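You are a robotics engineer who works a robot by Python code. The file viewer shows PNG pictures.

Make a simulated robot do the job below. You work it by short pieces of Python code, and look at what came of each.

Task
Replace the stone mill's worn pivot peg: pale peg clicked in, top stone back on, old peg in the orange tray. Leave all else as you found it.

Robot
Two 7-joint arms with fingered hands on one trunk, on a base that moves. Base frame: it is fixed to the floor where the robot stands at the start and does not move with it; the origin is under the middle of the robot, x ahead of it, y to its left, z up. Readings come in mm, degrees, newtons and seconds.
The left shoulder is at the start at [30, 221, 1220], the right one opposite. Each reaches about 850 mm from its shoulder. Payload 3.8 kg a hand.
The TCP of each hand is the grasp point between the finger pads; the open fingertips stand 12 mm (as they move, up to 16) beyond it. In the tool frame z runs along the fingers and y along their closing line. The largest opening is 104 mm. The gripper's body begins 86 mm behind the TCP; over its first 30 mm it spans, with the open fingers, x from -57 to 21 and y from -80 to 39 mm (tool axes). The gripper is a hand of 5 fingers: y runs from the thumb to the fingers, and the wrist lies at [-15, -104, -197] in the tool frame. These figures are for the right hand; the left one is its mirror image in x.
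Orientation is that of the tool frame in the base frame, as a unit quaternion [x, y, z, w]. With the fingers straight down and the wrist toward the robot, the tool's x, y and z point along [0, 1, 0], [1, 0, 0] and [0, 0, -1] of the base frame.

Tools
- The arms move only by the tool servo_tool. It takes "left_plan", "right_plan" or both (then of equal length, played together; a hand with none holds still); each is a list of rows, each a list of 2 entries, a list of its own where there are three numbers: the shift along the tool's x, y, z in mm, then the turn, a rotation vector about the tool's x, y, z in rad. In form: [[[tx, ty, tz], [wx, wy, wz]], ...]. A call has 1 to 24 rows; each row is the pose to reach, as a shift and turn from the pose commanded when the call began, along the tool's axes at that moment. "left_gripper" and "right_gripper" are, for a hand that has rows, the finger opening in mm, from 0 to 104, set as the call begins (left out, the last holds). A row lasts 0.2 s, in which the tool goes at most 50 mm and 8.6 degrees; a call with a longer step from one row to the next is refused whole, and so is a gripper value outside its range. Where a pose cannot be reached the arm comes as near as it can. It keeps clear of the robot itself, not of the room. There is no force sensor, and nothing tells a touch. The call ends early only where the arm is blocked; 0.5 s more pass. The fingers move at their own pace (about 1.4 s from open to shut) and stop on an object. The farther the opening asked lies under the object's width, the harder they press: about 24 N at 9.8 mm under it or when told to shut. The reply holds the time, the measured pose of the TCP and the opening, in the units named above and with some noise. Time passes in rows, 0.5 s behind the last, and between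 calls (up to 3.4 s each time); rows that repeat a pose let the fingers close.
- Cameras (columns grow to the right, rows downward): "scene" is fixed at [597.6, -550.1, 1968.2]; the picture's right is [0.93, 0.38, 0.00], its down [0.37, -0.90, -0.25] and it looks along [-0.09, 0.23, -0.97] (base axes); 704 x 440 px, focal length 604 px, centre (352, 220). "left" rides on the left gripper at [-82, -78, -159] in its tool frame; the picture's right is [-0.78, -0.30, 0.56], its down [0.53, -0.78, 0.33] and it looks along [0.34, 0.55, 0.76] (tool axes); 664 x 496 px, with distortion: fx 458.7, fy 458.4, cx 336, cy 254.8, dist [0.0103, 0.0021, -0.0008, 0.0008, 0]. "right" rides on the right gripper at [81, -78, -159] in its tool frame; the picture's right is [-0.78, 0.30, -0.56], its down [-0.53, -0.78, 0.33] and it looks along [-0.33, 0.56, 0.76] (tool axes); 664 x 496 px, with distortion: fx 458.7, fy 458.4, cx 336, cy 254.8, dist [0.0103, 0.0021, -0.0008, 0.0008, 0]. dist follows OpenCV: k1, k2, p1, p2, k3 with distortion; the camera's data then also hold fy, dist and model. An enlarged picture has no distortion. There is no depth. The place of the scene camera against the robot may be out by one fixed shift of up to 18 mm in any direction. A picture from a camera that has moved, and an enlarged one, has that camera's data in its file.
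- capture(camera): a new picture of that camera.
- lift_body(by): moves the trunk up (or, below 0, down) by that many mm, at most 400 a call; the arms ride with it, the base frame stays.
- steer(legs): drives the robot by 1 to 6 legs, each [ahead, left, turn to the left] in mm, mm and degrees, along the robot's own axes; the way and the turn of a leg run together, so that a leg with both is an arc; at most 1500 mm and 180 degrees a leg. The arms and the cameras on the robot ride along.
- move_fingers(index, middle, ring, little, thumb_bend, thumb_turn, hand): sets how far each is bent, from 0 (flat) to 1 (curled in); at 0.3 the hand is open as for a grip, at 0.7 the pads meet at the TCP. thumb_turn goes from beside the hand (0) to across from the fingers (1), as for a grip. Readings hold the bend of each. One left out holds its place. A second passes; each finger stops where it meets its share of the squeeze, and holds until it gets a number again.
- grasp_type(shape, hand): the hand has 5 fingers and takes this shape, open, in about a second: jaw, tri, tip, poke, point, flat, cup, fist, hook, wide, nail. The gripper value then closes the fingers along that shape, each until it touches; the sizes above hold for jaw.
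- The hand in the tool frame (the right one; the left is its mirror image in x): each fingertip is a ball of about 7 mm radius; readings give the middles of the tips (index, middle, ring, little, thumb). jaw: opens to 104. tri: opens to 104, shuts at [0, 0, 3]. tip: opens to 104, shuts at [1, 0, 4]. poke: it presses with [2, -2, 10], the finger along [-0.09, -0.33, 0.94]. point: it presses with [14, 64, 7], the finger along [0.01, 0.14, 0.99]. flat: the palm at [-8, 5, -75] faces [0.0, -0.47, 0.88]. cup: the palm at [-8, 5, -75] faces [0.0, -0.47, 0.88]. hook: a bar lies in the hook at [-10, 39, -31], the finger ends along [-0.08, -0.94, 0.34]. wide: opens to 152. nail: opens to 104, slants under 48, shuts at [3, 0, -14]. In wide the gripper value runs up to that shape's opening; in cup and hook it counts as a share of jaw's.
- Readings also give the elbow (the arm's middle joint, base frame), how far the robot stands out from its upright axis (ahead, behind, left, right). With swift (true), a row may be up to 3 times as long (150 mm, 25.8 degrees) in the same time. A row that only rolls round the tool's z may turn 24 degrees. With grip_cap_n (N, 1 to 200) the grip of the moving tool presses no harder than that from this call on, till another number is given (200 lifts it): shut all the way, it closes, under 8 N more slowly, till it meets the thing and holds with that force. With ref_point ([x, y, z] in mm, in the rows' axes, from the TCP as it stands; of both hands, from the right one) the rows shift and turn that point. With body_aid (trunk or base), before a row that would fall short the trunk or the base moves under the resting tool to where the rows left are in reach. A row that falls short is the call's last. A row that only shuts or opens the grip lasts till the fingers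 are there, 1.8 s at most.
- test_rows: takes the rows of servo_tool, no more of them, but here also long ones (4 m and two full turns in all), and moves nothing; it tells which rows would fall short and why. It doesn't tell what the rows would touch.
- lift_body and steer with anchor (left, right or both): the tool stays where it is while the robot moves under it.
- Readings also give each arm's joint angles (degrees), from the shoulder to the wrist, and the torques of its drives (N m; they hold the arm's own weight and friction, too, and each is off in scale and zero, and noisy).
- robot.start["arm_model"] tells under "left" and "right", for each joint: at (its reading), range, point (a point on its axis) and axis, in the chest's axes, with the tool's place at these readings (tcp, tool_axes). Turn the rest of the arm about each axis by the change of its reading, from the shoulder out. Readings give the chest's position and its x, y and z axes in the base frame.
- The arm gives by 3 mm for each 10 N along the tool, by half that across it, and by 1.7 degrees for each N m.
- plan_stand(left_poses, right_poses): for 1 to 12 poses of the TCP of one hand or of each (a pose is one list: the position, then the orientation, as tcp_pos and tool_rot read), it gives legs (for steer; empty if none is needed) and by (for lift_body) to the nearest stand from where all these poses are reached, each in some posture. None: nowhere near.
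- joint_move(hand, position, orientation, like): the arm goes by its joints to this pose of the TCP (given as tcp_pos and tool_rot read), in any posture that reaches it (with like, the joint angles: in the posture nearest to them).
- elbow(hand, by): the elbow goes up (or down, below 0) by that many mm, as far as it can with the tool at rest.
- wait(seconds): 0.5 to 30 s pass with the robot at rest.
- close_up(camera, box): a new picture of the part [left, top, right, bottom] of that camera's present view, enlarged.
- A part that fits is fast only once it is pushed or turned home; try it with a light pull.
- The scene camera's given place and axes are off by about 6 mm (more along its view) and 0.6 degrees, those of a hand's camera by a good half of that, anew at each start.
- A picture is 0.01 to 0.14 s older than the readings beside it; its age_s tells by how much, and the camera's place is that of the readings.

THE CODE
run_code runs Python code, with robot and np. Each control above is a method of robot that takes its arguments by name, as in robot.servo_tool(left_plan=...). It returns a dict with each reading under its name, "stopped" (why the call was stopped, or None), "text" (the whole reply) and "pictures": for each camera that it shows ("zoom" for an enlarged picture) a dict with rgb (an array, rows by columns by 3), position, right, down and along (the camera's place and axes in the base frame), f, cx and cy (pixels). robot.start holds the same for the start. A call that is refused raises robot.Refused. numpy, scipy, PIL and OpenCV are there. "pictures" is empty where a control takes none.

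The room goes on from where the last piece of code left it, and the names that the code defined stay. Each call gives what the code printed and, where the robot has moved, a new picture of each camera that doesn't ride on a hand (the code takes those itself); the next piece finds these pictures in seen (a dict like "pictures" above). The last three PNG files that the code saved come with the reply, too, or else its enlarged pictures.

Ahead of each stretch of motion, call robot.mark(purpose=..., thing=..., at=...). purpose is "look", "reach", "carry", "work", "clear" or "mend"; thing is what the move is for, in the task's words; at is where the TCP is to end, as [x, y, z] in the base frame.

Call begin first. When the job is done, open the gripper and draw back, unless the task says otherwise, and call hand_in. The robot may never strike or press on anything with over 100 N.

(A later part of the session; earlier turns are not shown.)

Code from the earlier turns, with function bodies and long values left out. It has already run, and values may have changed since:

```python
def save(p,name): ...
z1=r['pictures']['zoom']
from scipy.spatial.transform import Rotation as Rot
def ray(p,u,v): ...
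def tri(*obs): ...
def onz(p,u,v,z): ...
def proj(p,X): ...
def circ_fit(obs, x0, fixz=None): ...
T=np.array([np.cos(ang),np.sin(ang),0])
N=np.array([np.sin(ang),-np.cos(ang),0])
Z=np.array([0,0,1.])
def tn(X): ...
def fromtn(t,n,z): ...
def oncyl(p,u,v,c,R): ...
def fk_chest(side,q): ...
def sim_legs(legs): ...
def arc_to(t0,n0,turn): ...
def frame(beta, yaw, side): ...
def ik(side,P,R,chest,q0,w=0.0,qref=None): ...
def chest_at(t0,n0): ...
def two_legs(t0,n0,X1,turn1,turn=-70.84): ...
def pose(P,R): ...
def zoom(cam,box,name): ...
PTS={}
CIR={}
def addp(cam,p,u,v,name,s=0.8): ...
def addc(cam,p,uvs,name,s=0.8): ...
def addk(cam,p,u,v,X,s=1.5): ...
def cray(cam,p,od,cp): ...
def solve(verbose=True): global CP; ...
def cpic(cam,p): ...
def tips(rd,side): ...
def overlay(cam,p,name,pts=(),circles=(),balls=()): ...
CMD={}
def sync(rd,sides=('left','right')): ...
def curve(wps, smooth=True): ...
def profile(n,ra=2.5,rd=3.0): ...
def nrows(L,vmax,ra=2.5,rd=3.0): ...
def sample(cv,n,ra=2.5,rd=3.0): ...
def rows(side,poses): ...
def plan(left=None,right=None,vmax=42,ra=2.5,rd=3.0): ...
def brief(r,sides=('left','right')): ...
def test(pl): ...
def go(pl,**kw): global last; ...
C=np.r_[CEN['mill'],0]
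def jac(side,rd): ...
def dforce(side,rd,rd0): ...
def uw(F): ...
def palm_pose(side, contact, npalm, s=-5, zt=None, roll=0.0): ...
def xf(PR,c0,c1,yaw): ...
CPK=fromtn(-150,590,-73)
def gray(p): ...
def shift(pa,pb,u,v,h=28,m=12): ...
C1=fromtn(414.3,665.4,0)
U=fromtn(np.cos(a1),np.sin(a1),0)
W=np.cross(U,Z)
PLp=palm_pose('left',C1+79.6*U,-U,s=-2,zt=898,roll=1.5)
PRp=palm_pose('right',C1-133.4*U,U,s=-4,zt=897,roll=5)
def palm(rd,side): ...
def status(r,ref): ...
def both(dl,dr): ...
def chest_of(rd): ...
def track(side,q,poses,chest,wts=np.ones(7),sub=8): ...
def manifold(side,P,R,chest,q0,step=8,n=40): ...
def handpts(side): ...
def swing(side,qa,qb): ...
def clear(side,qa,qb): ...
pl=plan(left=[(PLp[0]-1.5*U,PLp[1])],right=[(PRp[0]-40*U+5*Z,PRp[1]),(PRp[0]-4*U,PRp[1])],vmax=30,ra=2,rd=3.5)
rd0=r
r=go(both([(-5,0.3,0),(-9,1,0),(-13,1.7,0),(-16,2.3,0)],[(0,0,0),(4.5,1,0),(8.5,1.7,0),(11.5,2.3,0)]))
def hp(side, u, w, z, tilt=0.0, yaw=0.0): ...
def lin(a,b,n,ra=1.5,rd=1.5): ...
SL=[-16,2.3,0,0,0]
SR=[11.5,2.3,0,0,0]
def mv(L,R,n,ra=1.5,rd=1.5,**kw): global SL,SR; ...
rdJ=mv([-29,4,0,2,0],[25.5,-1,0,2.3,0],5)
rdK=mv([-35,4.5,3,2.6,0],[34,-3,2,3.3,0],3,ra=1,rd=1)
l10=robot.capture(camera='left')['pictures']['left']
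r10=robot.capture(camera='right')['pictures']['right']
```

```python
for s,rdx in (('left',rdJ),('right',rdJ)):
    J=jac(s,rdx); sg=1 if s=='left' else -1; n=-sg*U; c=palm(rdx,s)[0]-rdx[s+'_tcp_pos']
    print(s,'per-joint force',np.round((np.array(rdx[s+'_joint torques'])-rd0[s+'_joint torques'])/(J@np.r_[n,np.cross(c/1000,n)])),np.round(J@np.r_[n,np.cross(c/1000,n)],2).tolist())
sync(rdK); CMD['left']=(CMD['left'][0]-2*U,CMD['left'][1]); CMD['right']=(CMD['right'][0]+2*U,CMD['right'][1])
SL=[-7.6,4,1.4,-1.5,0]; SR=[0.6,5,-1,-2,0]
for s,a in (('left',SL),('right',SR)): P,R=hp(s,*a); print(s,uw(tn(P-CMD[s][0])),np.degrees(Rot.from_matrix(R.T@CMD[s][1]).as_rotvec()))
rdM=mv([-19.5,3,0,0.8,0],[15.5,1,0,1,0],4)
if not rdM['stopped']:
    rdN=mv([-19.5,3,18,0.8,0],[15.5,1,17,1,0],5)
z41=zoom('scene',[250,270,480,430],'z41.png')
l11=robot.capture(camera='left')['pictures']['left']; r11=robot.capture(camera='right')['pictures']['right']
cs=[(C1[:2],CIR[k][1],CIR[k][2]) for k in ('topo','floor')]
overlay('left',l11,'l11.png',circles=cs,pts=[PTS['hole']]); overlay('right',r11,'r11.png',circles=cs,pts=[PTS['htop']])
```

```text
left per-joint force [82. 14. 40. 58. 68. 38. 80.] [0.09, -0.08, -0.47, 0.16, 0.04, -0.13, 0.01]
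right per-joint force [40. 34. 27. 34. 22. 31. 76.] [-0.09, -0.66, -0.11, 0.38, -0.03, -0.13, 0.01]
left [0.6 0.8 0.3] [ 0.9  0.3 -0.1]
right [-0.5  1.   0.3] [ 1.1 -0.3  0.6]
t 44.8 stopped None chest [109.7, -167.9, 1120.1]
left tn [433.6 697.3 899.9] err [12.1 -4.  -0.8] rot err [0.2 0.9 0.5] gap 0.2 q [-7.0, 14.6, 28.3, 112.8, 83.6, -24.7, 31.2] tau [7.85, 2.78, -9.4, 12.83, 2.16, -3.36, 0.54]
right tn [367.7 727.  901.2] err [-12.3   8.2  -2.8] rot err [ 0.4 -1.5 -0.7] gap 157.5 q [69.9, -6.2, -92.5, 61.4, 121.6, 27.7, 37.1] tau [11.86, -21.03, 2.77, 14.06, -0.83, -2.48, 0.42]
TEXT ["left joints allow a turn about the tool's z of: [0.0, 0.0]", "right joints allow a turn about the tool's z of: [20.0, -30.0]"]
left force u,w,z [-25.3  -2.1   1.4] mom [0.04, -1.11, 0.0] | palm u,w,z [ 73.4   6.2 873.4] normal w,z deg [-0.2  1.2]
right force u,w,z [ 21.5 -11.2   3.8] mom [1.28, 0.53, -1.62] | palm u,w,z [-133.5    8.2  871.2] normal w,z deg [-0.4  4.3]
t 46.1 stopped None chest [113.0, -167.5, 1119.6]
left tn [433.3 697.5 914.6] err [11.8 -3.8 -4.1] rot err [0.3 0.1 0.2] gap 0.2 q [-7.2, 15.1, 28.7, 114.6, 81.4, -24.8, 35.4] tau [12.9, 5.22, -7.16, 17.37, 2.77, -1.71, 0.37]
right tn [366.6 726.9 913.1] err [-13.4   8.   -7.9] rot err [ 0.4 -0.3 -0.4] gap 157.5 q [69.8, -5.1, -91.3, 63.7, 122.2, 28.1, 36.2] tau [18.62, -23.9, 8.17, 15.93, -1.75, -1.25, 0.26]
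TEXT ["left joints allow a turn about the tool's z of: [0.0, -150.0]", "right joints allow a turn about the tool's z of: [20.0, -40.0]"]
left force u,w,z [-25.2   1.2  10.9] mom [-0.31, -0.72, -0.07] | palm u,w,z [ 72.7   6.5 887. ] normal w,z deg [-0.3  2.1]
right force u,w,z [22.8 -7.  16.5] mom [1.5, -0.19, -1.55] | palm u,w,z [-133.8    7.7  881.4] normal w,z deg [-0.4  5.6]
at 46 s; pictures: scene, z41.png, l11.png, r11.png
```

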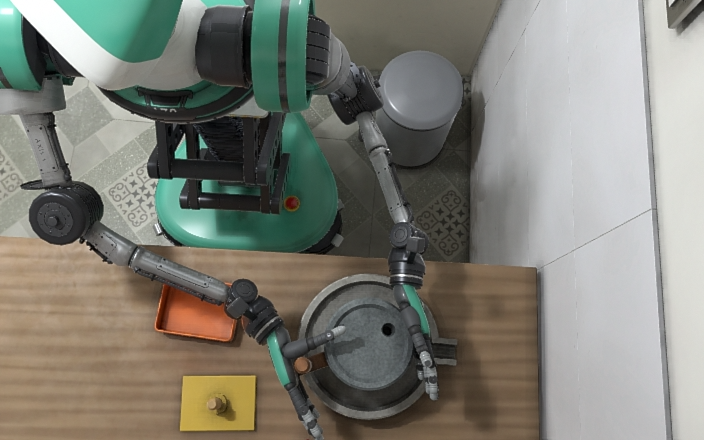

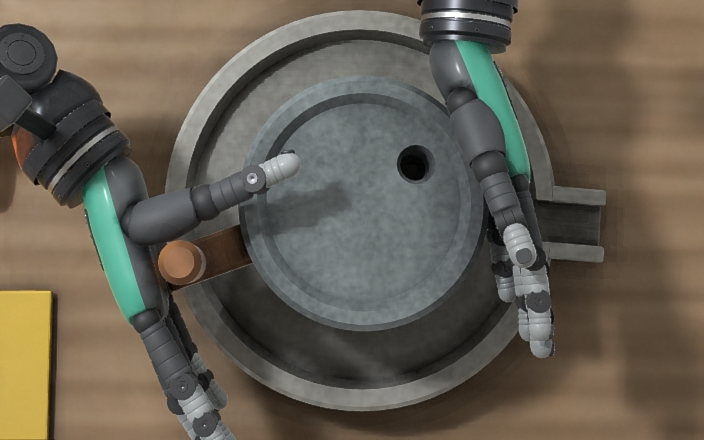

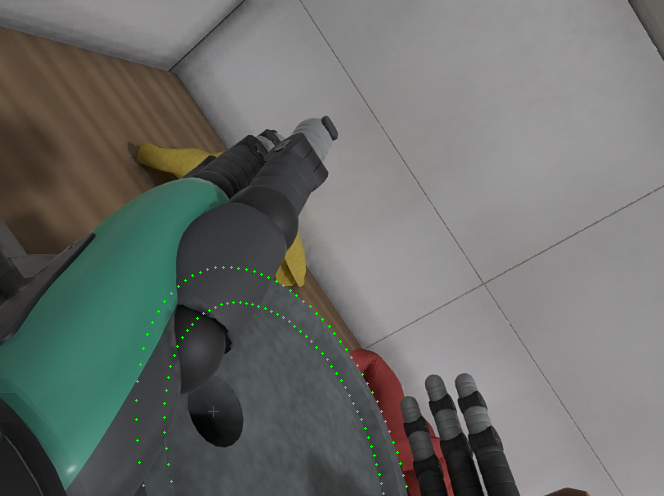

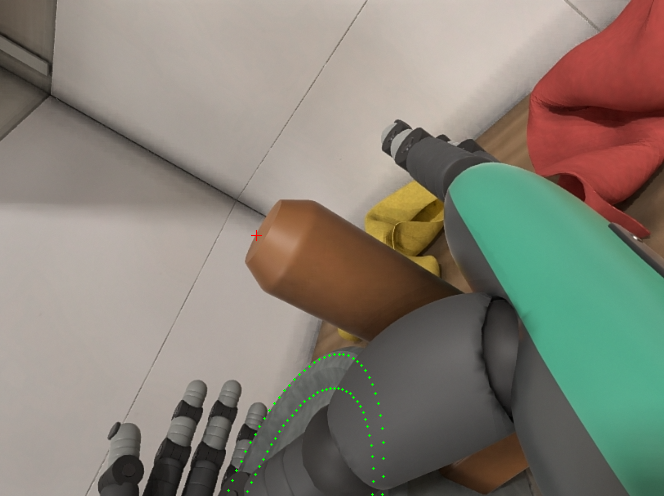

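```python
def vframe(yaw,tilt):
    y0=N*np.cos(np.radians(yaw))+T*np.sin(np.radians(yaw)); a=np.radians(tilt)
    y=y0*np.cos(a)-Z*np.sin(a); z=-Z*np.cos(a)-y0*np.sin(a); return np.c_[np.cross(y,z),y,z]
HOLE=fromtn(447,641,887.6); chN=chest_of(rdN)
RH=vframe(122,14); PH=HOLE-12*Z-RH@np.array([0,-27,3])
PRh=palm_pose('right',C1-131*U+4*W,U,s=15,zt=947,roll=0)
print(tn(PH),tn(PRh[0]))
wps=[CMD['left'],(PLp[0]+35*U+45*Z,PLp[1]),(PH+75*Z+25*U,vframe(100,10)),(PH+45*Z,RH)]
Lp=sample(curve(wps),22)
for dz in (0,60):
  ch=(chN[0]+dz*Z,chN[1])
  Q=track('left',rdN['left_joint angles'],Lp+[(PH,RH),(PH+60*Z,RH)],ch); print(dz,[np.round(q).tolist() for q in Q[::4]+Q[-2:]])
  for q0 in ([30,60,-40,110,40,-50,0],[0,60,0,110,0,-60,-60],[60,90,-60,110,-90,60,100]):
    q,e,el=ik('left',PH,RH,ch,q0); print('  ik',np.round(q),round(e,1),np.round(el))
  for yaw in (0,-30,-50):
    K=[xf((PH,RH),C1,C1+60*Z,0),xf((PH,RH),C1,CPK+133*Z,yaw),xf((PH,RH),C1,CPK,yaw)]; q=[30,60,-40,110,40,-50,0]
    for P,R in K:
        q,e,el=ik('left',P,R,ch,q); print('   carry',yaw,np.round(q),round(e,1),np.round(el))
```

```text
[469.8 626.7 872. ] [364.5 708.1 947. ]
0 [[-7.0, 15.0, 28.0, 116.0, 76.0, -25.0, 41.0], [-11.0, 20.0, 40.0, 127.0, 54.0, -44.0, 69.0], [-6.0, 33.0, 40.0, 134.0, 38.0, -78.0, 91.0], [7.0, 55.0, 25.0, 127.0, 41.0, -108.0, 105.0], [44.0, 62.0, -13.0, 110.0, 45.0, -130.0, 110.0], [46.0, 52.0, -13.0, 103.0, 42.0, -138.0, 129.0], [39.0, 51.0, -13.0, 103.0, 40.0, -132.0, 131.0], [48.0, 51.0, -14.0, 103.0, 42.0, -140.0, 130.0]]
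  ik [ 104.   74.  -98.  103.   78. -105.  149.] 0.0 [ 547.  341. 1114.]
  ik [ -23.  141.    4.  124.   90.  -61. -172.] 117.1 [ 454.  386. 1287.]
  ik [ 108.   74. -102.  103. -101.  105.  -30.] 0.0 [ 546.  341. 1119.]
   carry 0 [ 117.   74. -103.  103.   83. -112.  148.] 0.0 [ 546.  340. 1136.]
   carry 0 [ 149.  -23. -134.   77.  164.  -81.  172.] 51.7 [ 140.  421. 1295.]
   carry 0 [ 133.  -23. -140.   78.  159.  -67.  172.] 74.2 [ 143.  468. 1232.]
   carry -30 [ 117.   74. -103.  103.   83. -112.  148.] 0.0 [ 546.  340. 1136.]
   carry -30 [ 125.  -14. -109.   74.  117.  -98.  172.] 0.0 [ 175.  489. 1218.]
   carry -30 [ 117.  -22. -125.   71.  118.  -82.  172.] 0.1 [ 143.  490. 1170.]
   carry -50 [ 117.   74. -103.  103.   83. -112.  148.] 0.0 [ 546.  340. 1136.]
   carry -50 [ 121.  -12. -105.   74.  105.  -99.  153.] 0.0 [ 184.  498. 1204.]
   carry -50 [  97.  -12. -104.   71.   82.  -98.  156.] 0.0 [ 183.  512. 1089.]
60 [[-6.0, 10.0, 27.0, 108.0, 93.0, -25.0, 16.0], [-14.0, 18.0, 35.0, 120.0, 59.0, -34.0, 60.0], [-9.0, 25.0, 36.0, 131.0, 32.0, -70.0, 85.0], [5.0, 42.0, 24.0, 127.0, 27.0, -104.0, 98.0], [31.0, 50.0, -2.0, 110.0, 27.0, -129.0, 101.0], [35.0, 40.0, -4.0, 103.0, 22.0, -136.0, 119.0], [30.0, 39.0, -4.0, 101.0, 21.0, -130.0, 121.0], [37.0, 40.0, -4.0, 103.0, 22.0, -138.0, 119.0]]
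  ik [ 91.  73. -92. 101.  74. -99. 151.] 0.0 [ 544.  345. 1152.]
  ik [ -31.  147.   -0.  120.   88.  -49. -172.] 98.2 [ 433.  419. 1334.]
  ik [  97.   73.  -99.  101. -105.   98.  -29.] 0.0 [ 544.  347. 1160.]
   carry 0 [ 104.   74.  -98.  103.   78. -105.  149.] 0.0 [ 547.  341. 1174.]
   carry 0 [ 145.  -23. -137.   81.  164.  -73.  172.] 60.7 [ 141.  437. 1338.]
   carry 0 [ 120.  -23. -143.   71.  152.  -66.  172.] 82.7 [ 143.  489. 1236.]
   carry -30 [ 104.   74.  -98.  103.   78. -105.  149.] 0.0 [ 547.  341. 1174.]
   carry -30 [  94.  -13.  -87.   70.   80. -115.  172.] 14.5 [ 180.  511. 1141.]
   carry -30 [  77.  -13.  -92.   66.   65. -106.  172.] 0.0 [ 179.  489. 1063.]
   carry -50 [ 104.   74.  -98.  103.   78. -105.  149.] 0.0 [ 547.  341. 1174.]
   carry -50 [ 112.  -12. -105.   74.   96.  -97.  156.] 0.0 [ 184.  510. 1218.]
   carry -50 [ 84. -13. -99.  66.  66. -99. 153.] 0.0 [ 181.  499. 1086.]
at 46 s; pictures: none, as the robot has not moved
```

```python
PRh=palm_pose('right',C1-131.5*U+4*W,U,s=15,zt=947,roll=0)
robot.mark(purpose='mend',thing='grip on the top stone',at=[float(v) for v in PRh[0]])
pl=plan(left=[hp('left',4,3,17,0,0),hp('left',25,3,55,0,0)],right=[hp('right',-7,1,15,0,0),(PRh[0]-7*U-5*Z,PRh[1]),(PRh[0]-2*U,PRh[1])],vmax=20,ra=1.5,rd=2); test(pl)
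r=go(pl)
r=robot.grasp_type(shape='hook',hand='right'); print(r['right_bend'],r['right_fingertips'],r['right_finger_gap'])
r=robot.grasp_type(shape='jaw',hand='left'); print(r['left_bend'],r['left_fingertips'],r['right_fingertips']); last=r; rdO=r
z42=zoom('scene',[280,255,480,435],'z42.png')
r12=robot.capture(camera='right')['pictures']['right']; save(r12,'r12.png')
l12=robot.capture(camera='left')['pictures']['left']; save(l12,'l12.png')
print(shift(z1,z42,372,180,22))
```

```text
6 rows: every row is in reach
left fingertips at the last pose, as now bent (base frame): [[759.0, -503.0, 964.0], [766.0, -511.0, 941.0], [759.0, -504.0, 920.0], [740.0, -488.0, 898.0], [730.0, -467.0, 993.0]]
right fingertips at the last pose, as now bent (base frame): [[573.0, -649.0, 958.0], [579.0, -657.0, 936.0], [573.0, -650.0, 914.0], [557.0, -631.0, 892.0], [550.0, -477.0, 965.0]]
t 48.2 stopped None chest [109.8, -167.8, 1119.0]
left tn [461.3 683.1 953.5] err [-0.8 -1.1 -1.3] rot err [-0.7 -1.2 -0.5] gap 0.2 q [-7.6, 18.2, 34.5, 117.7, 78.0, -28.6, 45.2] tau [4.83, 5.65, 4.59, 6.84, 0.28, 0.8, -0.21]
right tn [361.7 706.5 948.8] err [-0.5 -2.6  1.8] rot err [-0.5  1.1  0.6] gap 157.5 q [76.6, -1.1, -94.1, 76.1, 143.3, 33.8, 17.8] tau [14.57, -3.14, 7.12, 3.14, -0.81, 0.24, -0.17]
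TEXT ["left joints allow a turn about the tool's z of: [0.0, -150.0]", "right joints allow a turn about the tool's z of: [10.0, -70.0]"]
[0.55, 0.48, 0.55, 0.6, 0.32, 0.26] [[7.3, 36.2, -13.0], [-11.4, 41.0, -8.0], [-28.3, 33.8, -15.5], [-45.7, 28.1, -28.2], [57.4, 42.1, -38.1]] 39.9
[0.28, 0.27, 0.25, 0.26, 0.32, 0.86] [[-6.2, 62.7, 0.9], [11.7, 63.7, 3.4], [27.6, 66.3, -1.9], [44.0, 59.1, -21.5], [-10.3, -51.9, 3.1]] [[7.7, 33.1, -16.2], [-11.2, 37.3, -9.8], [-28.1, 30.6, -16.3], [-46.9, 20.6, -30.9], [48.5, 47.6, -41.9]]
(array([2.6, 4.8], dtype=float32), 0.76)
at 50 s; pictures: scene, z42.png, r12.png, l12.png
```

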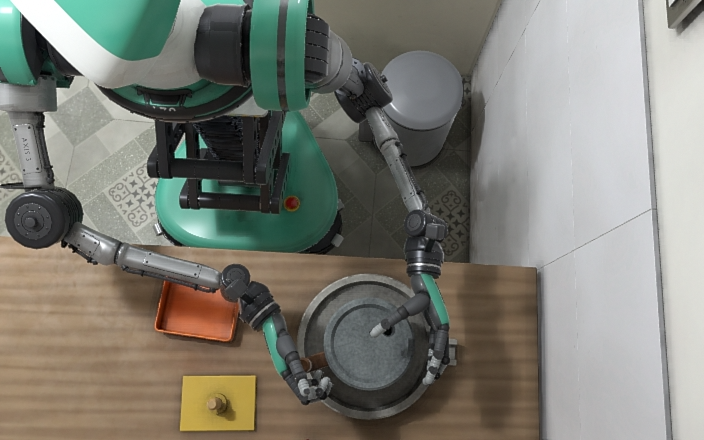

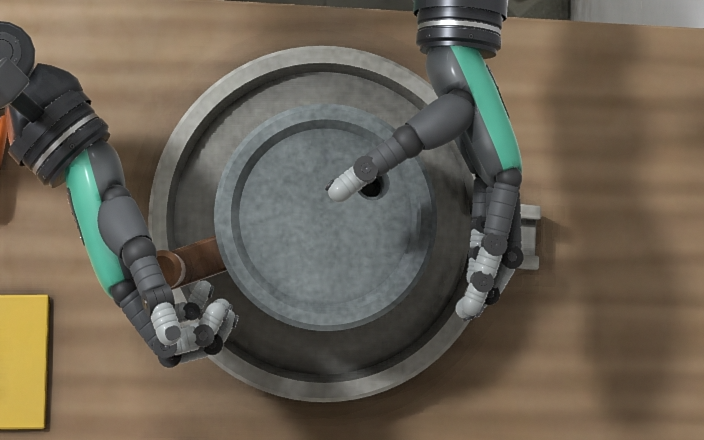

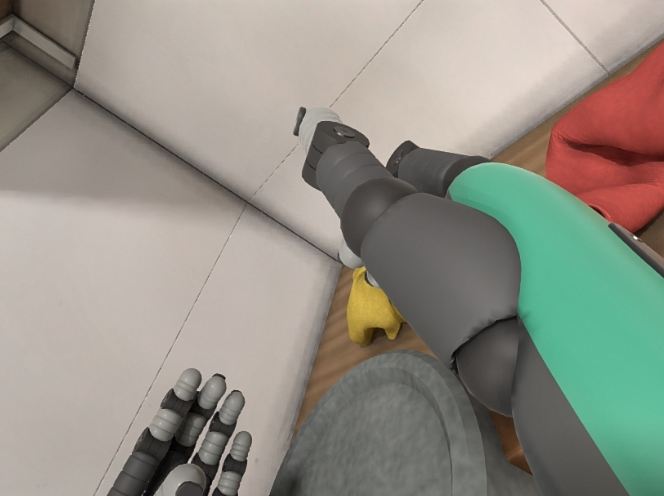

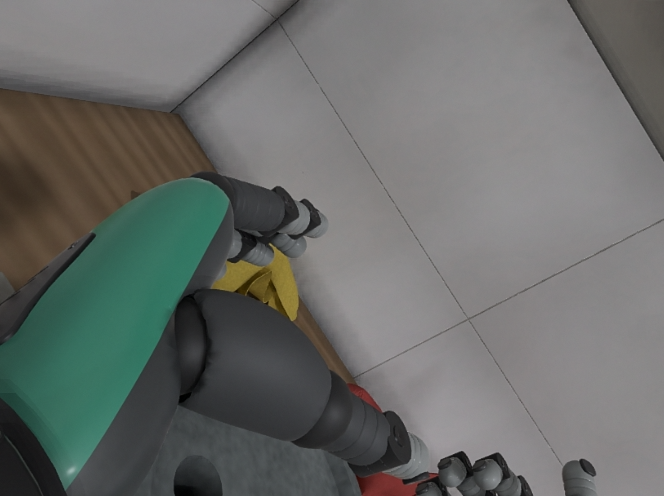

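```python
sync(rdO); CMD['right']=((CMD['right'][0]+fromtn(361.7,706.5,948.8))/2,CMD['right'][1]); CMD['left']=((CMD['left'][0]+fromtn(461.3,683.1,953.5))/2,CMD['left'][1])
robot.mark(purpose='reach',thing='handle of the top stone',at=[float(v) for v in PRh[0]])
r=go({'right':[(PRh[0]-0.5*U,PRh[1]),(PRh[0]+1.0*U,PRh[1])]+[(PRh[0]+1.0*U,PRh[1])]*3},right_gripper=0); rdP=r
print(r['right_bend'],r['right_fingertips'],dforce('right',r,rdO))
for tp in np.array(r['right_fingertips']): print('x,s,n',np.round([tp[0],(tp-[0,5,-75])@[0,.882,.471],(tp-[0,5,-75])@[0,-.471,.882]]))
z43=zoom('scene',[270,320,360,410],'z43.png')
z44=zoom('scene',[280,255,480,435],'z44.png')
l13=robot.capture(camera='left')['pictures']['left']; save(l13,'l13.png')
```

```text
t 51.6 stopped None chest [110.2, -167.8, 1119.3]
right tn [368.2 708.7 947. ] err [3.2 0.8 0. ] rot err [ 0.2 -0.  -0.2] gap 11.8 q [76.1, -2.0, -93.2, 74.4, 143.1, 31.9, 15.9] tau [13.99, -2.25, 7.42, 2.46, -0.67, 0.6, -0.08]
TEXT ["right joints allow a turn about the tool's z of: [10.0, -70.0]"]
[0.89, 0.9, 0.88, 0.8, 0.76, 0.14] [[7.2, 4.8, -44.4], [-9.6, 3.6, -45.2], [-27.1, 2.1, -45.3], [-44.4, 6.3, -42.7], [48.5, 47.6, -41.9]] (array([-3.1, -0.6, -1.2]), [-0.15, 0.41, -0.07])
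x,s,n [ 7. 14. 27.]
x,s,n [-10.  13.  27.]
x,s,n [-27.  11.  28.]
x,s,n [-44.  16.  28.]
x,s,n [48. 53.  9.]
at 52 s; pictures: scene, z43.png, z44.png, l13.png
```

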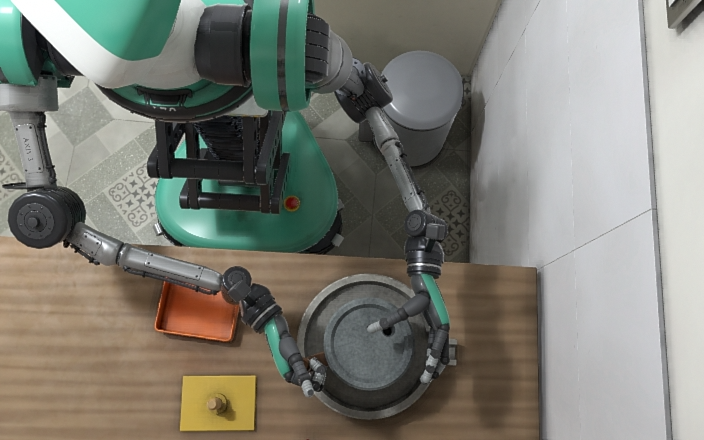

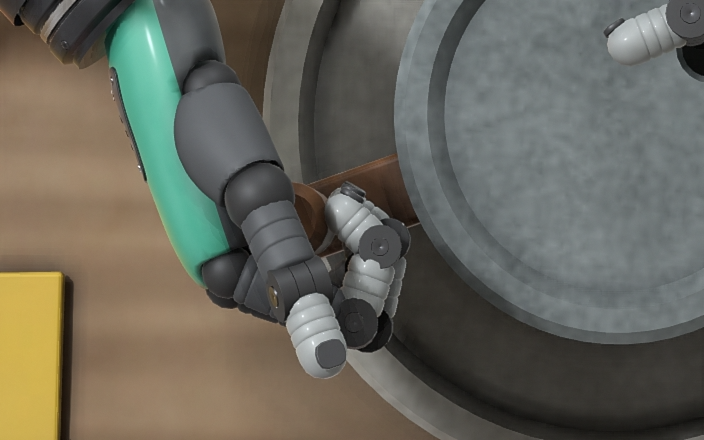

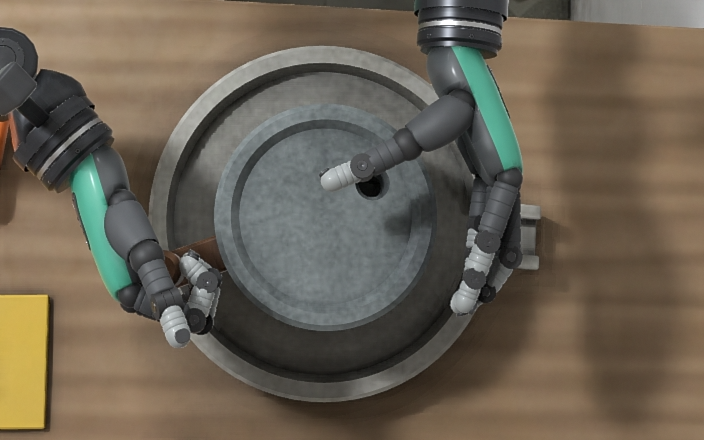

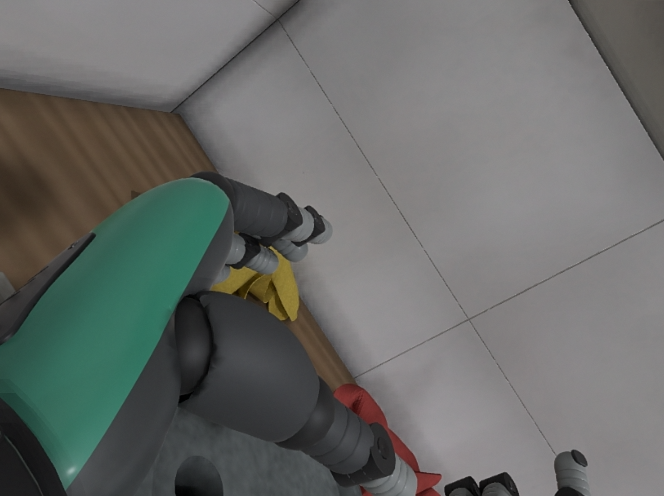

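```python
Rr=Rot.from_quat(rdP['right_tool_rot']).as_matrix(); hloc=np.array([0,5,-75])+15*np.array([0,.882,.471])+8*np.array([0,-.471,.882])
h0=np.array(rdP['right_tcp_pos'])+Rr@hloc; d=tn(h0-C); print('handle by hand',tn(h0),np.degrees(np.arctan2(d[1],d[0])),np.hypot(*d[:2]))
def az(a): return fromtn(np.cos(np.radians(a)),np.sin(np.radians(a)),0)
hloc2=hloc+3.5*np.array([0,.882,.471])
def crank_pose(a,turn,z=947):
    R=Rot.from_euler('z',-turn,degrees=True).as_matrix()@PRh[1]   # azimuth grows clockwise in the base frame
    return C+117.5*az(a)+z*Z-R@hloc2*[1,1,0],R
print(np.cross(T,N))
A1=222
HOLE=C+40.9*az(A1-195.1)+887.6*Z; RH=vframe(90-(A1-195.1),14); PH=HOLE-12*Z-RH@np.array([0,-28,3])
n=16; ks=profile(n,3,3)
plc={'right':[crank_pose(157.5+(A1-157.5)*k,8*k) for k in ks],'left':sample(curve([CMD['left'],(PH+95*Z+12*T,frame(40,56,'left')),(PH+55*Z,RH)]),n)}
test(plc); print([np.round(tn(p[0])).tolist() for p in plc['right'][::3]])
ch=chest_of(rdP)
for s in ('left','right'):
    Q=track(s,rdP[s+'_joint angles'],plc[s],ch); print(s,[np.round(q).tolist() for q in Q[3::4]])
    P,R=plc[s][-1]; P=P-(55*Z if s=='left' else 0)
    for dz in (0,90):
      q=track(s,Q[-1],[(P-dz*k/4*Z,R) for k in range(5)],ch)[-1]; ch2=(ch[0]+dz*Z,ch[1])
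      for yaw in (-30,-55):
        c1=fromtn(-140,620,-73); way=[(P,R),(P+60*Z,R)]+[xf((P,R),C,C+(c1-C)*[1,1,0]*k+60*Z,yaw*k) for k in np.linspace(0,1,9)]+[xf((P,R),C,c1,yaw)]
        QQ=track(s,q,way,ch2); print('  ',dz,yaw,[np.round(q_).tolist() for q_ in (QQ[0],QQ[1],QQ[6],QQ[-2],QQ[-1])])
```

```text
handle by hand [306.2 717.8 947.1] 154.56437119024568 121.03480527739875
[ 0.  0. -1.]
16 rows: every row is in reach
left fingertips at the last pose, as now bent (base frame): [[734.0, -515.0, 911.0], [737.0, -498.0, 910.0], [742.0, -482.0, 914.0], [745.0, -467.0, 933.0], [622.0, -494.0, 941.0]]
right fingertips at the last pose, as now bent (base frame): [[515.0, -434.0, 953.0], [515.0, -433.0, 936.0], [514.0, -431.0, 919.0], [518.0, -436.0, 901.0], [524.0, -478.0, 995.0]]
[[367.0, 697.0, 947.0], [361.0, 676.0, 947.0], [360.0, 647.0, 947.0], [366.0, 620.0, 947.0], [380.0, 595.0, 947.0], [390.0, 584.0, 947.0]]
left [[-5.0, 28.0, 37.0, 122.0, 53.0, -46.0, 66.0], [3.0, 48.0, 30.0, 122.0, 41.0, -72.0, 76.0], [33.0, 66.0, -4.0, 109.0, 49.0, -94.0, 80.0], [54.0, 57.0, -23.0, 96.0, 43.0, -111.0, 73.0]]
   0 -30 [[47.0, 58.0, -23.0, 97.0, 42.0, -104.0, 75.0], [55.0, 57.0, -23.0, 96.0, 43.0, -112.0, 72.0], [66.0, 26.0, -43.0, 105.0, 35.0, -127.0, 89.0], [81.0, -17.0, -58.0, 66.0, 29.0, -116.0, 92.0], [69.0, -14.0, -67.0, 63.0, 25.0, -103.0, 95.0]]
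   0 -55 [[47.0, 58.0, -23.0, 97.0, 42.0, -104.0, 75.0], [55.0, 57.0, -23.0, 96.0, 43.0, -112.0, 72.0], [67.0, 26.0, -44.0, 104.0, 37.0, -121.0, 78.0], [83.0, -18.0, -60.0, 62.0, 33.0, -104.0, 70.0], [71.0, -16.0, -68.0, 59.0, 28.0, -91.0, 72.0]]
   90 -30 [[38.0, 56.0, -26.0, 93.0, 38.0, -93.0, 78.0], [43.0, 57.0, -24.0, 96.0, 40.0, -100.0, 76.0], [56.0, 28.0, -45.0, 105.0, 28.0, -117.0, 90.0], [70.0, -16.0, -61.0, 65.0, 22.0, -109.0, 92.0], [61.0, -17.0, -68.0, 52.0, 18.0, -91.0, 94.0]]
   90 -55 [[38.0, 56.0, -26.0, 93.0, 38.0, -93.0, 78.0], [43.0, 57.0, -24.0, 96.0, 40.0, -100.0, 76.0], [57.0, 28.0, -46.0, 103.0, 30.0, -111.0, 79.0], [73.0, -17.0, -63.0, 61.0, 26.0, -97.0, 70.0], [64.0, -19.0, -70.0, 48.0, 22.0, -80.0, 71.0]]
right [[75.0, 0.0, -95.0, 83.0, 147.0, 40.0, 12.0], [74.0, 0.0, -96.0, 90.0, 148.0, 49.0, 7.0], [71.0, -4.0, -97.0, 92.0, 148.0, 58.0, 4.0], [69.0, -8.0, -98.0, 91.0, 148.0, 62.0, 3.0]]
   0 -30 [[69.0, -8.0, -98.0, 91.0, 148.0, 62.0, 3.0], [74.0, -8.0, -93.0, 96.0, 156.0, 64.0, -4.0], [71.0, 33.0, -98.0, 143.0, 146.0, 85.0, -5.0], [67.0, 104.0, -110.0, 163.0, 118.0, 60.0, 24.0], [59.0, 81.0, -120.0, 140.0, 104.0, 75.0, 33.0]]
   0 -55 [[69.0, -8.0, -98.0, 91.0, 148.0, 62.0, 3.0], [74.0, -8.0, -93.0, 96.0, 156.0, 64.0, -4.0], [68.0, 18.0, -98.0, 135.0, 143.0, 104.0, -10.0], [66.0, 53.0, -104.0, 156.0, 132.0, 120.0, -4.0], [56.0, 49.0, -114.0, 135.0, 123.0, 115.0, 14.0]]
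   90 -30 [[63.0, -10.0, -105.0, 78.0, 136.0, 58.0, 15.0], [67.0, -8.0, -100.0, 87.0, 144.0, 61.0, 7.0], [65.0, 33.0, -108.0, 132.0, 132.0, 81.0, 6.0], [67.0, 88.0, -123.0, 148.0, 106.0, 71.0, 30.0], [57.0, 65.0, -125.0, 122.0, 103.0, 85.0, 40.0]]
   90 -55 [[63.0, -10.0, -105.0, 78.0, 136.0, 58.0, 15.0], [67.0, -8.0, -100.0, 87.0, 144.0, 61.0, 7.0], [60.0, 20.0, -106.0, 125.0, 132.0, 98.0, -0.0], [57.0, 52.0, -110.0, 143.0, 123.0, 115.0, 7.0], [47.0, 44.0, -113.0, 118.0, 121.0, 112.0, 25.0]]
at 52 s; pictures: scene
```

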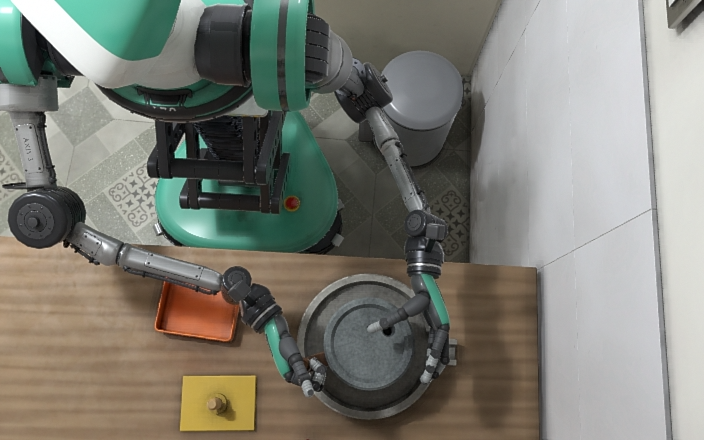

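```python
print('handle by scene',tn(onz(cpic('scene',z43),295,222,960)))
RH=vframe(90-(A1-195.1),14); RH=Rot.from_rotvec(RH[:,1]*np.radians(-9)).as_matrix()@RH
print('tool z leans to az',tn(RH[:,2]*100),'x',tn(RH[:,0]*100))
PH=HOLE-12*Z-RH@np.array([0,-28,3])
n=16; ks=profile(n,3,3)
plc={'right':[crank_pose(155+(A1-155)*k,8*k) for k in ks],'left':sample(curve([CMD['left'],(PH+92*Z+12*T,frame(42,56,'left')),(PH+50*Z,RH)]),n)}
print(tn(CMD['right'][0]),[tn(p[0]) for p in plc['right'][:2]])
assert RH[2,0]<0
test(plc)
robot.mark(purpose='work',thing='top stone (turn its feed hole into reach)',at=[float(v) for v in plc['right'][-1][0]])
r=go(plc,left_gripper=44,grip_cap_n=5); rdQ=r
print(r['right_fingertips'],r['left_fingertips'])
z45=zoom('scene',[280,255,480,435],'z45.png')
l14=robot.capture(camera='left')['pictures']['left']; save(l14,'l14.png')
```

```text
handle by scene [307.9 712.4 960. ]
tool z leans to az [-28.4   3.1 -95.8] x [ 41.3 -89.8 -15.2]
[365.  707.9 947. ] [array([368.9, 701.8, 947. ]), array([366.9, 697.3, 947. ])]
16 rows: every row is in reach
left fingertips at the last pose, as now bent (base frame): [[734.0, -515.0, 907.0], [737.0, -499.0, 903.0], [740.0, -481.0, 904.0], [744.0, -464.0, 921.0], [622.0, -494.0, 936.0]]
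right fingertips at the last pose, as now bent (base frame): [[515.0, -434.0, 953.0], [515.0, -433.0, 936.0], [514.0, -431.0, 919.0], [518.0, -436.0, 901.0], [524.0, -478.0, 995.0]]
t 56.1 stopped None chest [110.5, -169.0, 1118.5]
right tn [388.2 590.1 945.9] err [-1.7  6.5 -1.1] rot err [ 0.3 -0.9 -1.1] gap 10.9 q [60.1, -6.3, -90.5, 90.8, 142.7, 55.8, -6.4] tau [8.46, -10.3, 3.29, 8.35, -0.72, -1.44, 0.28]
left tn [478.9 694.5 922.1] err [ 1.8 -2.   0.4] rot err [-0.1  0.2  0.1] gap 43.2 q [43.8, 62.7, -15.4, 102.2, 48.0, -102.4, 79.1] tau [11.17, 7.45, 8.06, 2.9, -0.48, 0.22, -0.05]
TEXT ["left joints allow a turn about the tool's z of: [160.0, -110.0]", "right joints allow a turn about the tool's z of: [30.0, -360.0]"]
[[7.7, 4.3, -45.3], [-9.7, 2.5, -45.7], [-27.1, 2.1, -45.3], [-45.1, 5.6, -43.5], [39.9, 52.9, -43.5]] [[-6.9, 29.6, 3.6], [10.7, 28.6, 4.1], [26.6, 29.7, -0.2], [43.3, 32.5, -11.8], [0.3, -30.3, 3.3]]
at 56 s; pictures: scene, z45.png, l14.png
```

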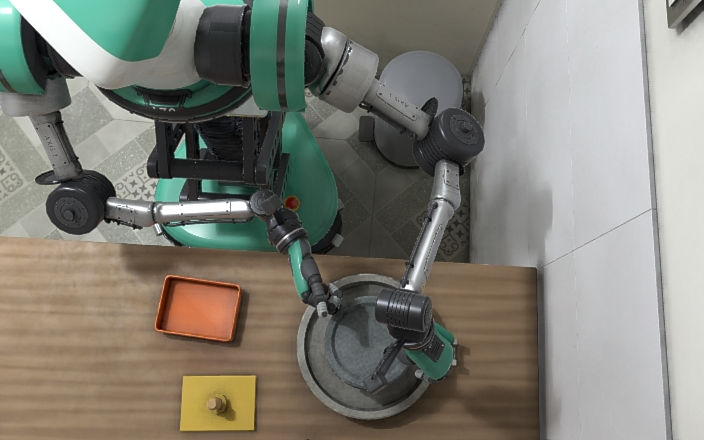

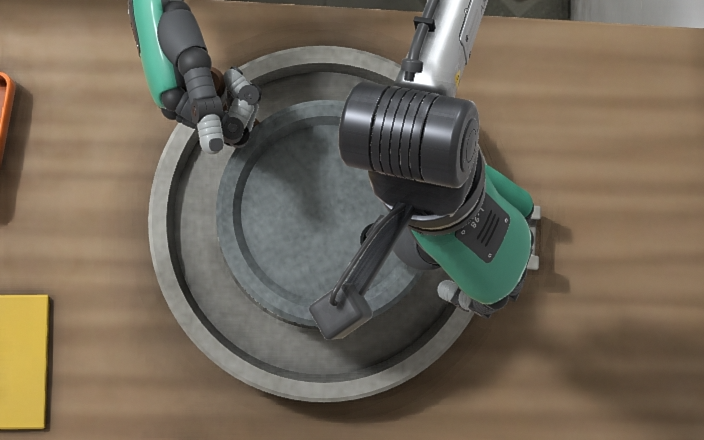

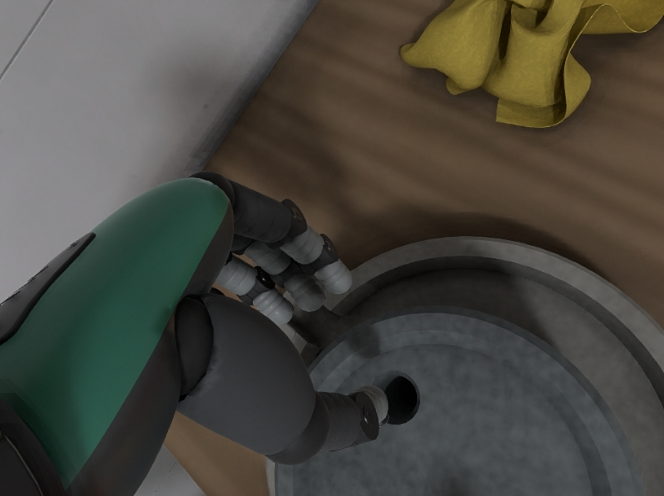

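```python
z46=zoom('left',[320,330,460,470],'z46.png')
z47=zoom('left',[260,230,664,496],'z47.png')
overlay('left',z46,'o1.png',circles=[(HOLE[:2],887.6,12.2)],balls=tips(rdQ,'left')[4:])
overlay('left',z47,'o2.png',circles=[(C[:2],CIR[k][1],CIR[k][2]) for k in ('topo','floor','basin')],balls=tips(rdQ,'left'))
z48=zoom('scene',[300,270,380,330],'z48.png')
print(tn(HOLE),tn(tips(rdQ,'left')[4]))
```

```text
[452.  684.3 887.6] [451.9 680.9 926.2]
at 56 s; pictures: o1.png, o2.png, z48.png
```

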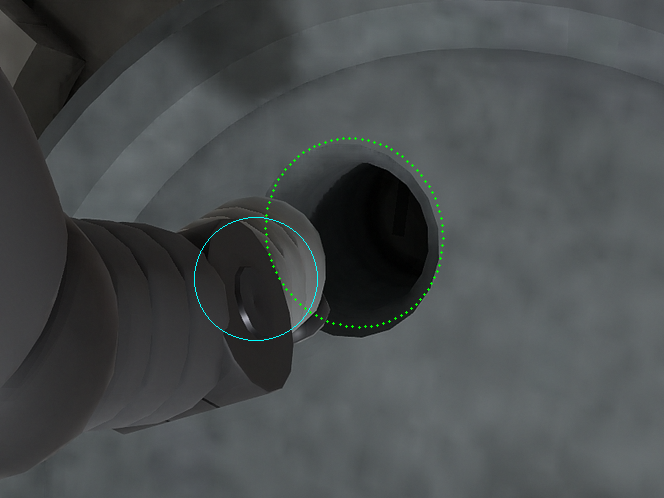

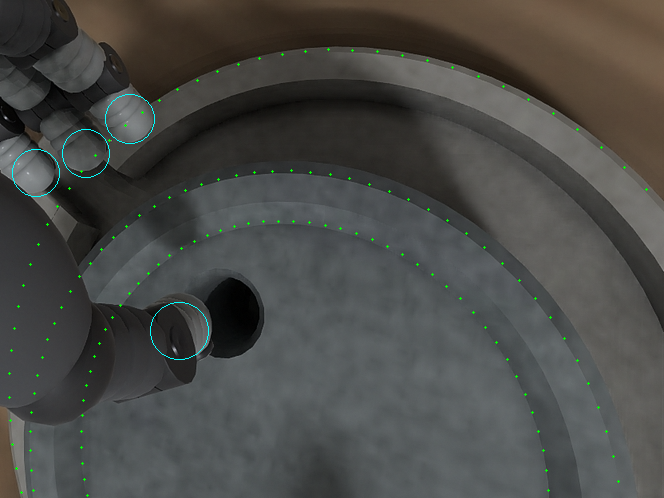

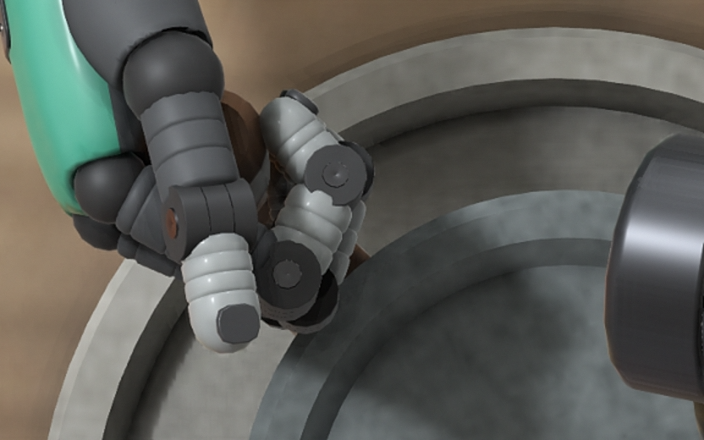

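```python
q46=cpic('left',z46); Hm=onz(q46,352,241,887.6); tt=tips(rdQ,'left')[4]; o,d=ray(q46,261,270); tv=o+d*((tt-o)@d)
print('hole',tn(Hm),'thumb seen - read',tn(tv-tt))
y0=RH[:,1]*[1,1,0]; y0/=np.linalg.norm(y0)
bias=(tv-tt)*[1,1,0]*0.7+fromtn(1.2,-1.3,0)
PH=Hm+1.3*y0-13*Z-RH@np.array([0.3,-25.8,3.3])-bias; print(tn(PH))
PRc=CMD['right'][0]+fromtn(-1.2,5,-0.5); RRc=CMD['right'][1]
pl=plan(left=[(PH+28*Z,RH),(PH,RH)],right=[(PRc,RRc)],vmax=11,ra=1.5,rd=3)
robot.mark(purpose='reach',thing='top stone of the mill',at=[float(v) for v in PH])
r=go(pl,left_gripper=35,grip_cap_n=200); rdR=r
print(r['left_fingertips'],r['right_fingertips'],dforce('left',r,rdQ)); print([(float(np.linalg.norm((t_-C)[:2]).round(1)),float(t_[2].round(1))) for t_ in tips(r,'left')])
l15=robot.capture(camera='left')['pictures']['left']; save(l15,'l15.png')
z49=zoom('left',[250,230,470,470],'z49.png')
r15=robot.capture(camera='right')['pictures']['right']; save(r15,'r15.png')
```

```text
hole [451.4 683.2 887.6] thumb seen - read [ 0.2  1.1 -0.2]
[474.3 695.9 871.6]
t 58.8 stopped None chest [110.4, -167.3, 1120.6]
left tn [474.8 694.9 871.9] err [ 0.5 -1.   0.3] rot err [-0.1  0.2  0.1] gap 35.3 q [36.8, 62.2, -15.5, 102.5, 45.6, -96.2, 81.3] tau [11.83, 7.76, 8.07, 2.5, -0.66, 0.11, -0.04]
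right tn [390.4 591.7 946. ] err [ 1.7  3.1 -0.5] rot err [-0.2 -0.6 -0.8] gap 7.4 q [59.9, -6.7, -90.1, 89.8, 142.5, 55.4, -5.9] tau [9.19, -7.55, 4.4, 6.44, -0.73, -0.56, 0.08]
TEXT ["left joints allow a turn about the tool's z of: [160.0, -110.0]", "right joints allow a turn about the tool's z of: [30.0, -360.0]"]
[[-6.5, 24.6, 3.6], [11.2, 24.7, 3.3], [26.3, 24.3, 0.4], [43.3, 26.8, -13.1], [0.1, -25.0, 2.6]] [[6.9, -1.1, -49.0], [-9.7, -1.4, -49.9], [-27.0, -2.5, -49.7], [-43.4, 5.8, -45.1], [40.0, 51.9, -43.6]] (array([0.3, 3.4, 1.1]), [0.84, 0.09, 0.16])
[(89.5, 863.5), (89.5, 861.1), (92.5, 861.8), (104.2, 871.6), (41.1, 875.4)]
at 59 s; pictures: scene, l15.png, z49.png, r15.png
```

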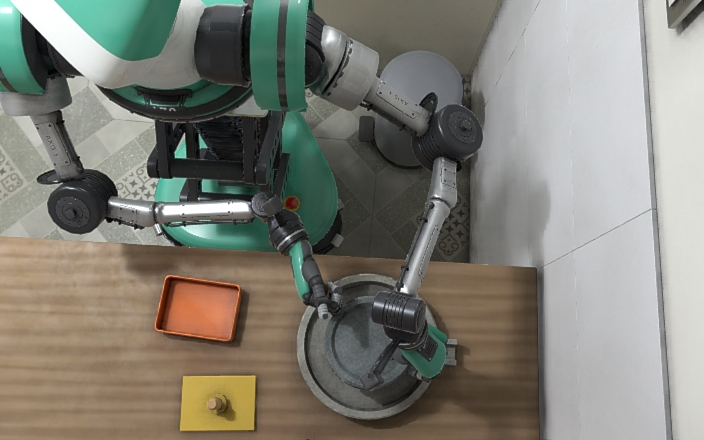

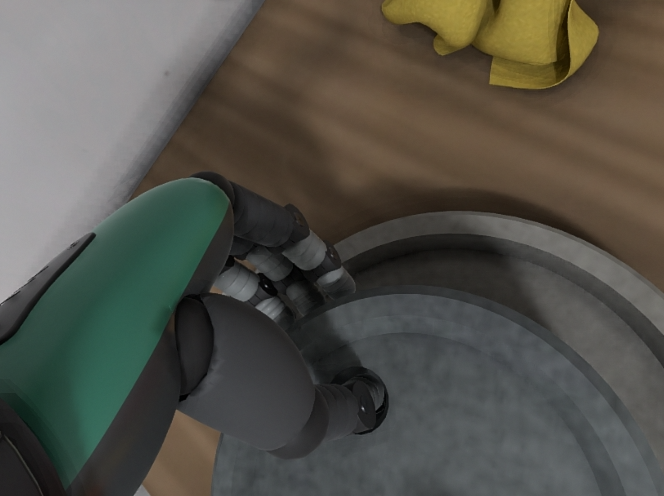

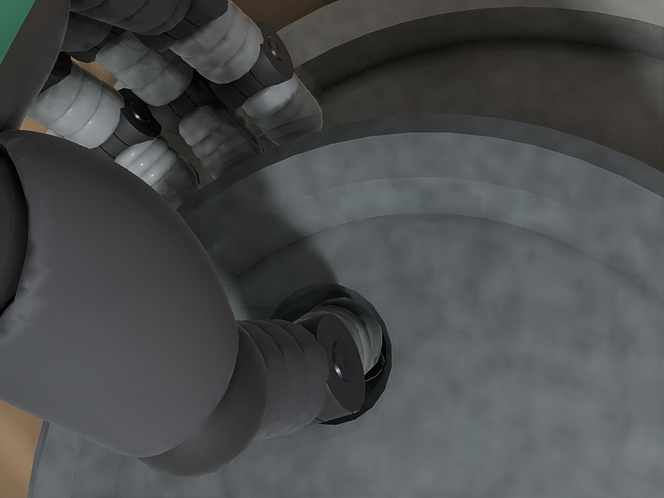

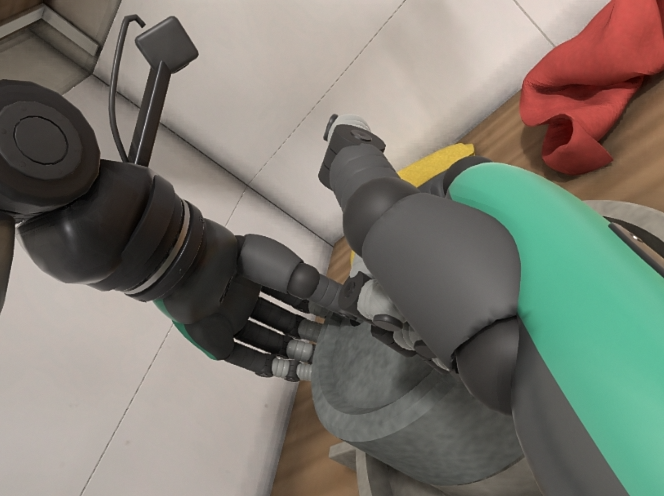

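```python
PH=PH+0.8*y0
r=go({'left':[(PH,RH)]*4},left_gripper=0,grip_cap_n=16); rdS=r
print(r['left_bend'],r['left_fingertips']); print([(float(np.linalg.norm((t_-C)[:2]).round(1)),float(t_[2].round(1))) for t_ in tips(r,'left')])
z50=zoom('left',[250,230,470,470],'z50.png')
PRc=PRc+fromtn(1.5,3,0)
robot.mark(purpose='carry',thing='top stone of the mill',at=[float(v) for v in PH+60*Z])
ks=profile(6,2,2)
r=go({'left':[(PH+23*k*Z,RH) for k in ks],'right':[(PRc+18*k*Z,RRc) for k in ks]}); rdT=r
print(r['left_fingertips'],r['right_fingertips'],dforce('left',r,rdR),dforce('right',r,rdR)); print([(float(np.linalg.norm((t_-C)[:2]).round(1)),float(t_[2].round(1))) for t_ in tips(r,'left')])
z51=zoom('left',[250,230,470,470],'z51.png')
r16=robot.capture(camera='right')['pictures']['right']; save(r16,'r16.png')
```

```text
t 60.7 stopped None chest [110.6, -167.3, 1120.6]
left tn [477.8 695.1 873.1] err [ 2.7 -1.1  1.5] rot err [-0.2  0.2  0.2] gap 17.6 q [36.5, 62.4, -15.3, 102.6, 45.6, -95.9, 81.1] tau [10.84, 7.88, 7.7, 3.57, -0.08, 0.07, -0.02]
TEXT ["left joints allow a turn about the tool's z of: [160.0, -110.0]"]
[0.64, 0.64, 0.67, 0.7, 0.58, 1.0] [[-5.0, 12.9, 4.3], [10.3, 15.4, 3.7], [27.6, 11.0, 1.2], [41.7, 9.7, -12.1], [0.0, -22.5, 3.2]]
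[(80.6, 866.7), (83.3, 864.4), (83.5, 865.2), (91.5, 876.2), (46.2, 875.4)]
t 62.3 stopped None chest [111.3, -168.0, 1119.8]
left tn [480.3 698.5 901.2] err [5.3 2.2 6.6] rot err [-0.6 -0.1  0.2] gap 11.2 q [40.2, 62.3, -14.9, 102.4, 46.4, -99.3, 80.0] tau [8.15, 5.34, 5.13, 3.38, 1.0, -0.36, -0.14]
right tn [390.9 594.3 960.8] err [ 0.7  2.7 -3.7] rot err [-0.2  1.  -0.4] gap 4.5 q [60.0, -7.1, -88.8, 90.4, 142.5, 55.4, -5.8] tau [15.15, -12.45, 10.38, 9.94, -3.05, -0.92, -0.1]
TEXT ["left joints allow a turn about the tool's z of: [160.0, -110.0]", "right joints allow a turn about the tool's z of: [30.0, -360.0]"]
[[-6.3, 3.8, 2.7], [10.4, 10.3, 2.0], [27.2, 6.7, -0.9], [42.4, 7.4, -11.9], [-1.1, -7.2, -0.9]] [[7.1, -2.2, -56.0], [-10.0, -5.0, -52.2], [-25.8, -7.3, -54.8], [-43.7, 1.8, -48.6], [40.0, 51.9, -43.6]] (array([-4.3, -7.9, -6.9]), [-1.24, -0.33, -0.23]) (array([ 3.5,  3.5, 15.4]), [-0.01, -0.92, 0.14])
[(76.1, 898.7), (82.4, 895.3), (82.9, 896.3), (92.2, 904.4), (65.8, 903.9)]
at 63 s; pictures: scene, z50.png, z51.png, r16.png
```

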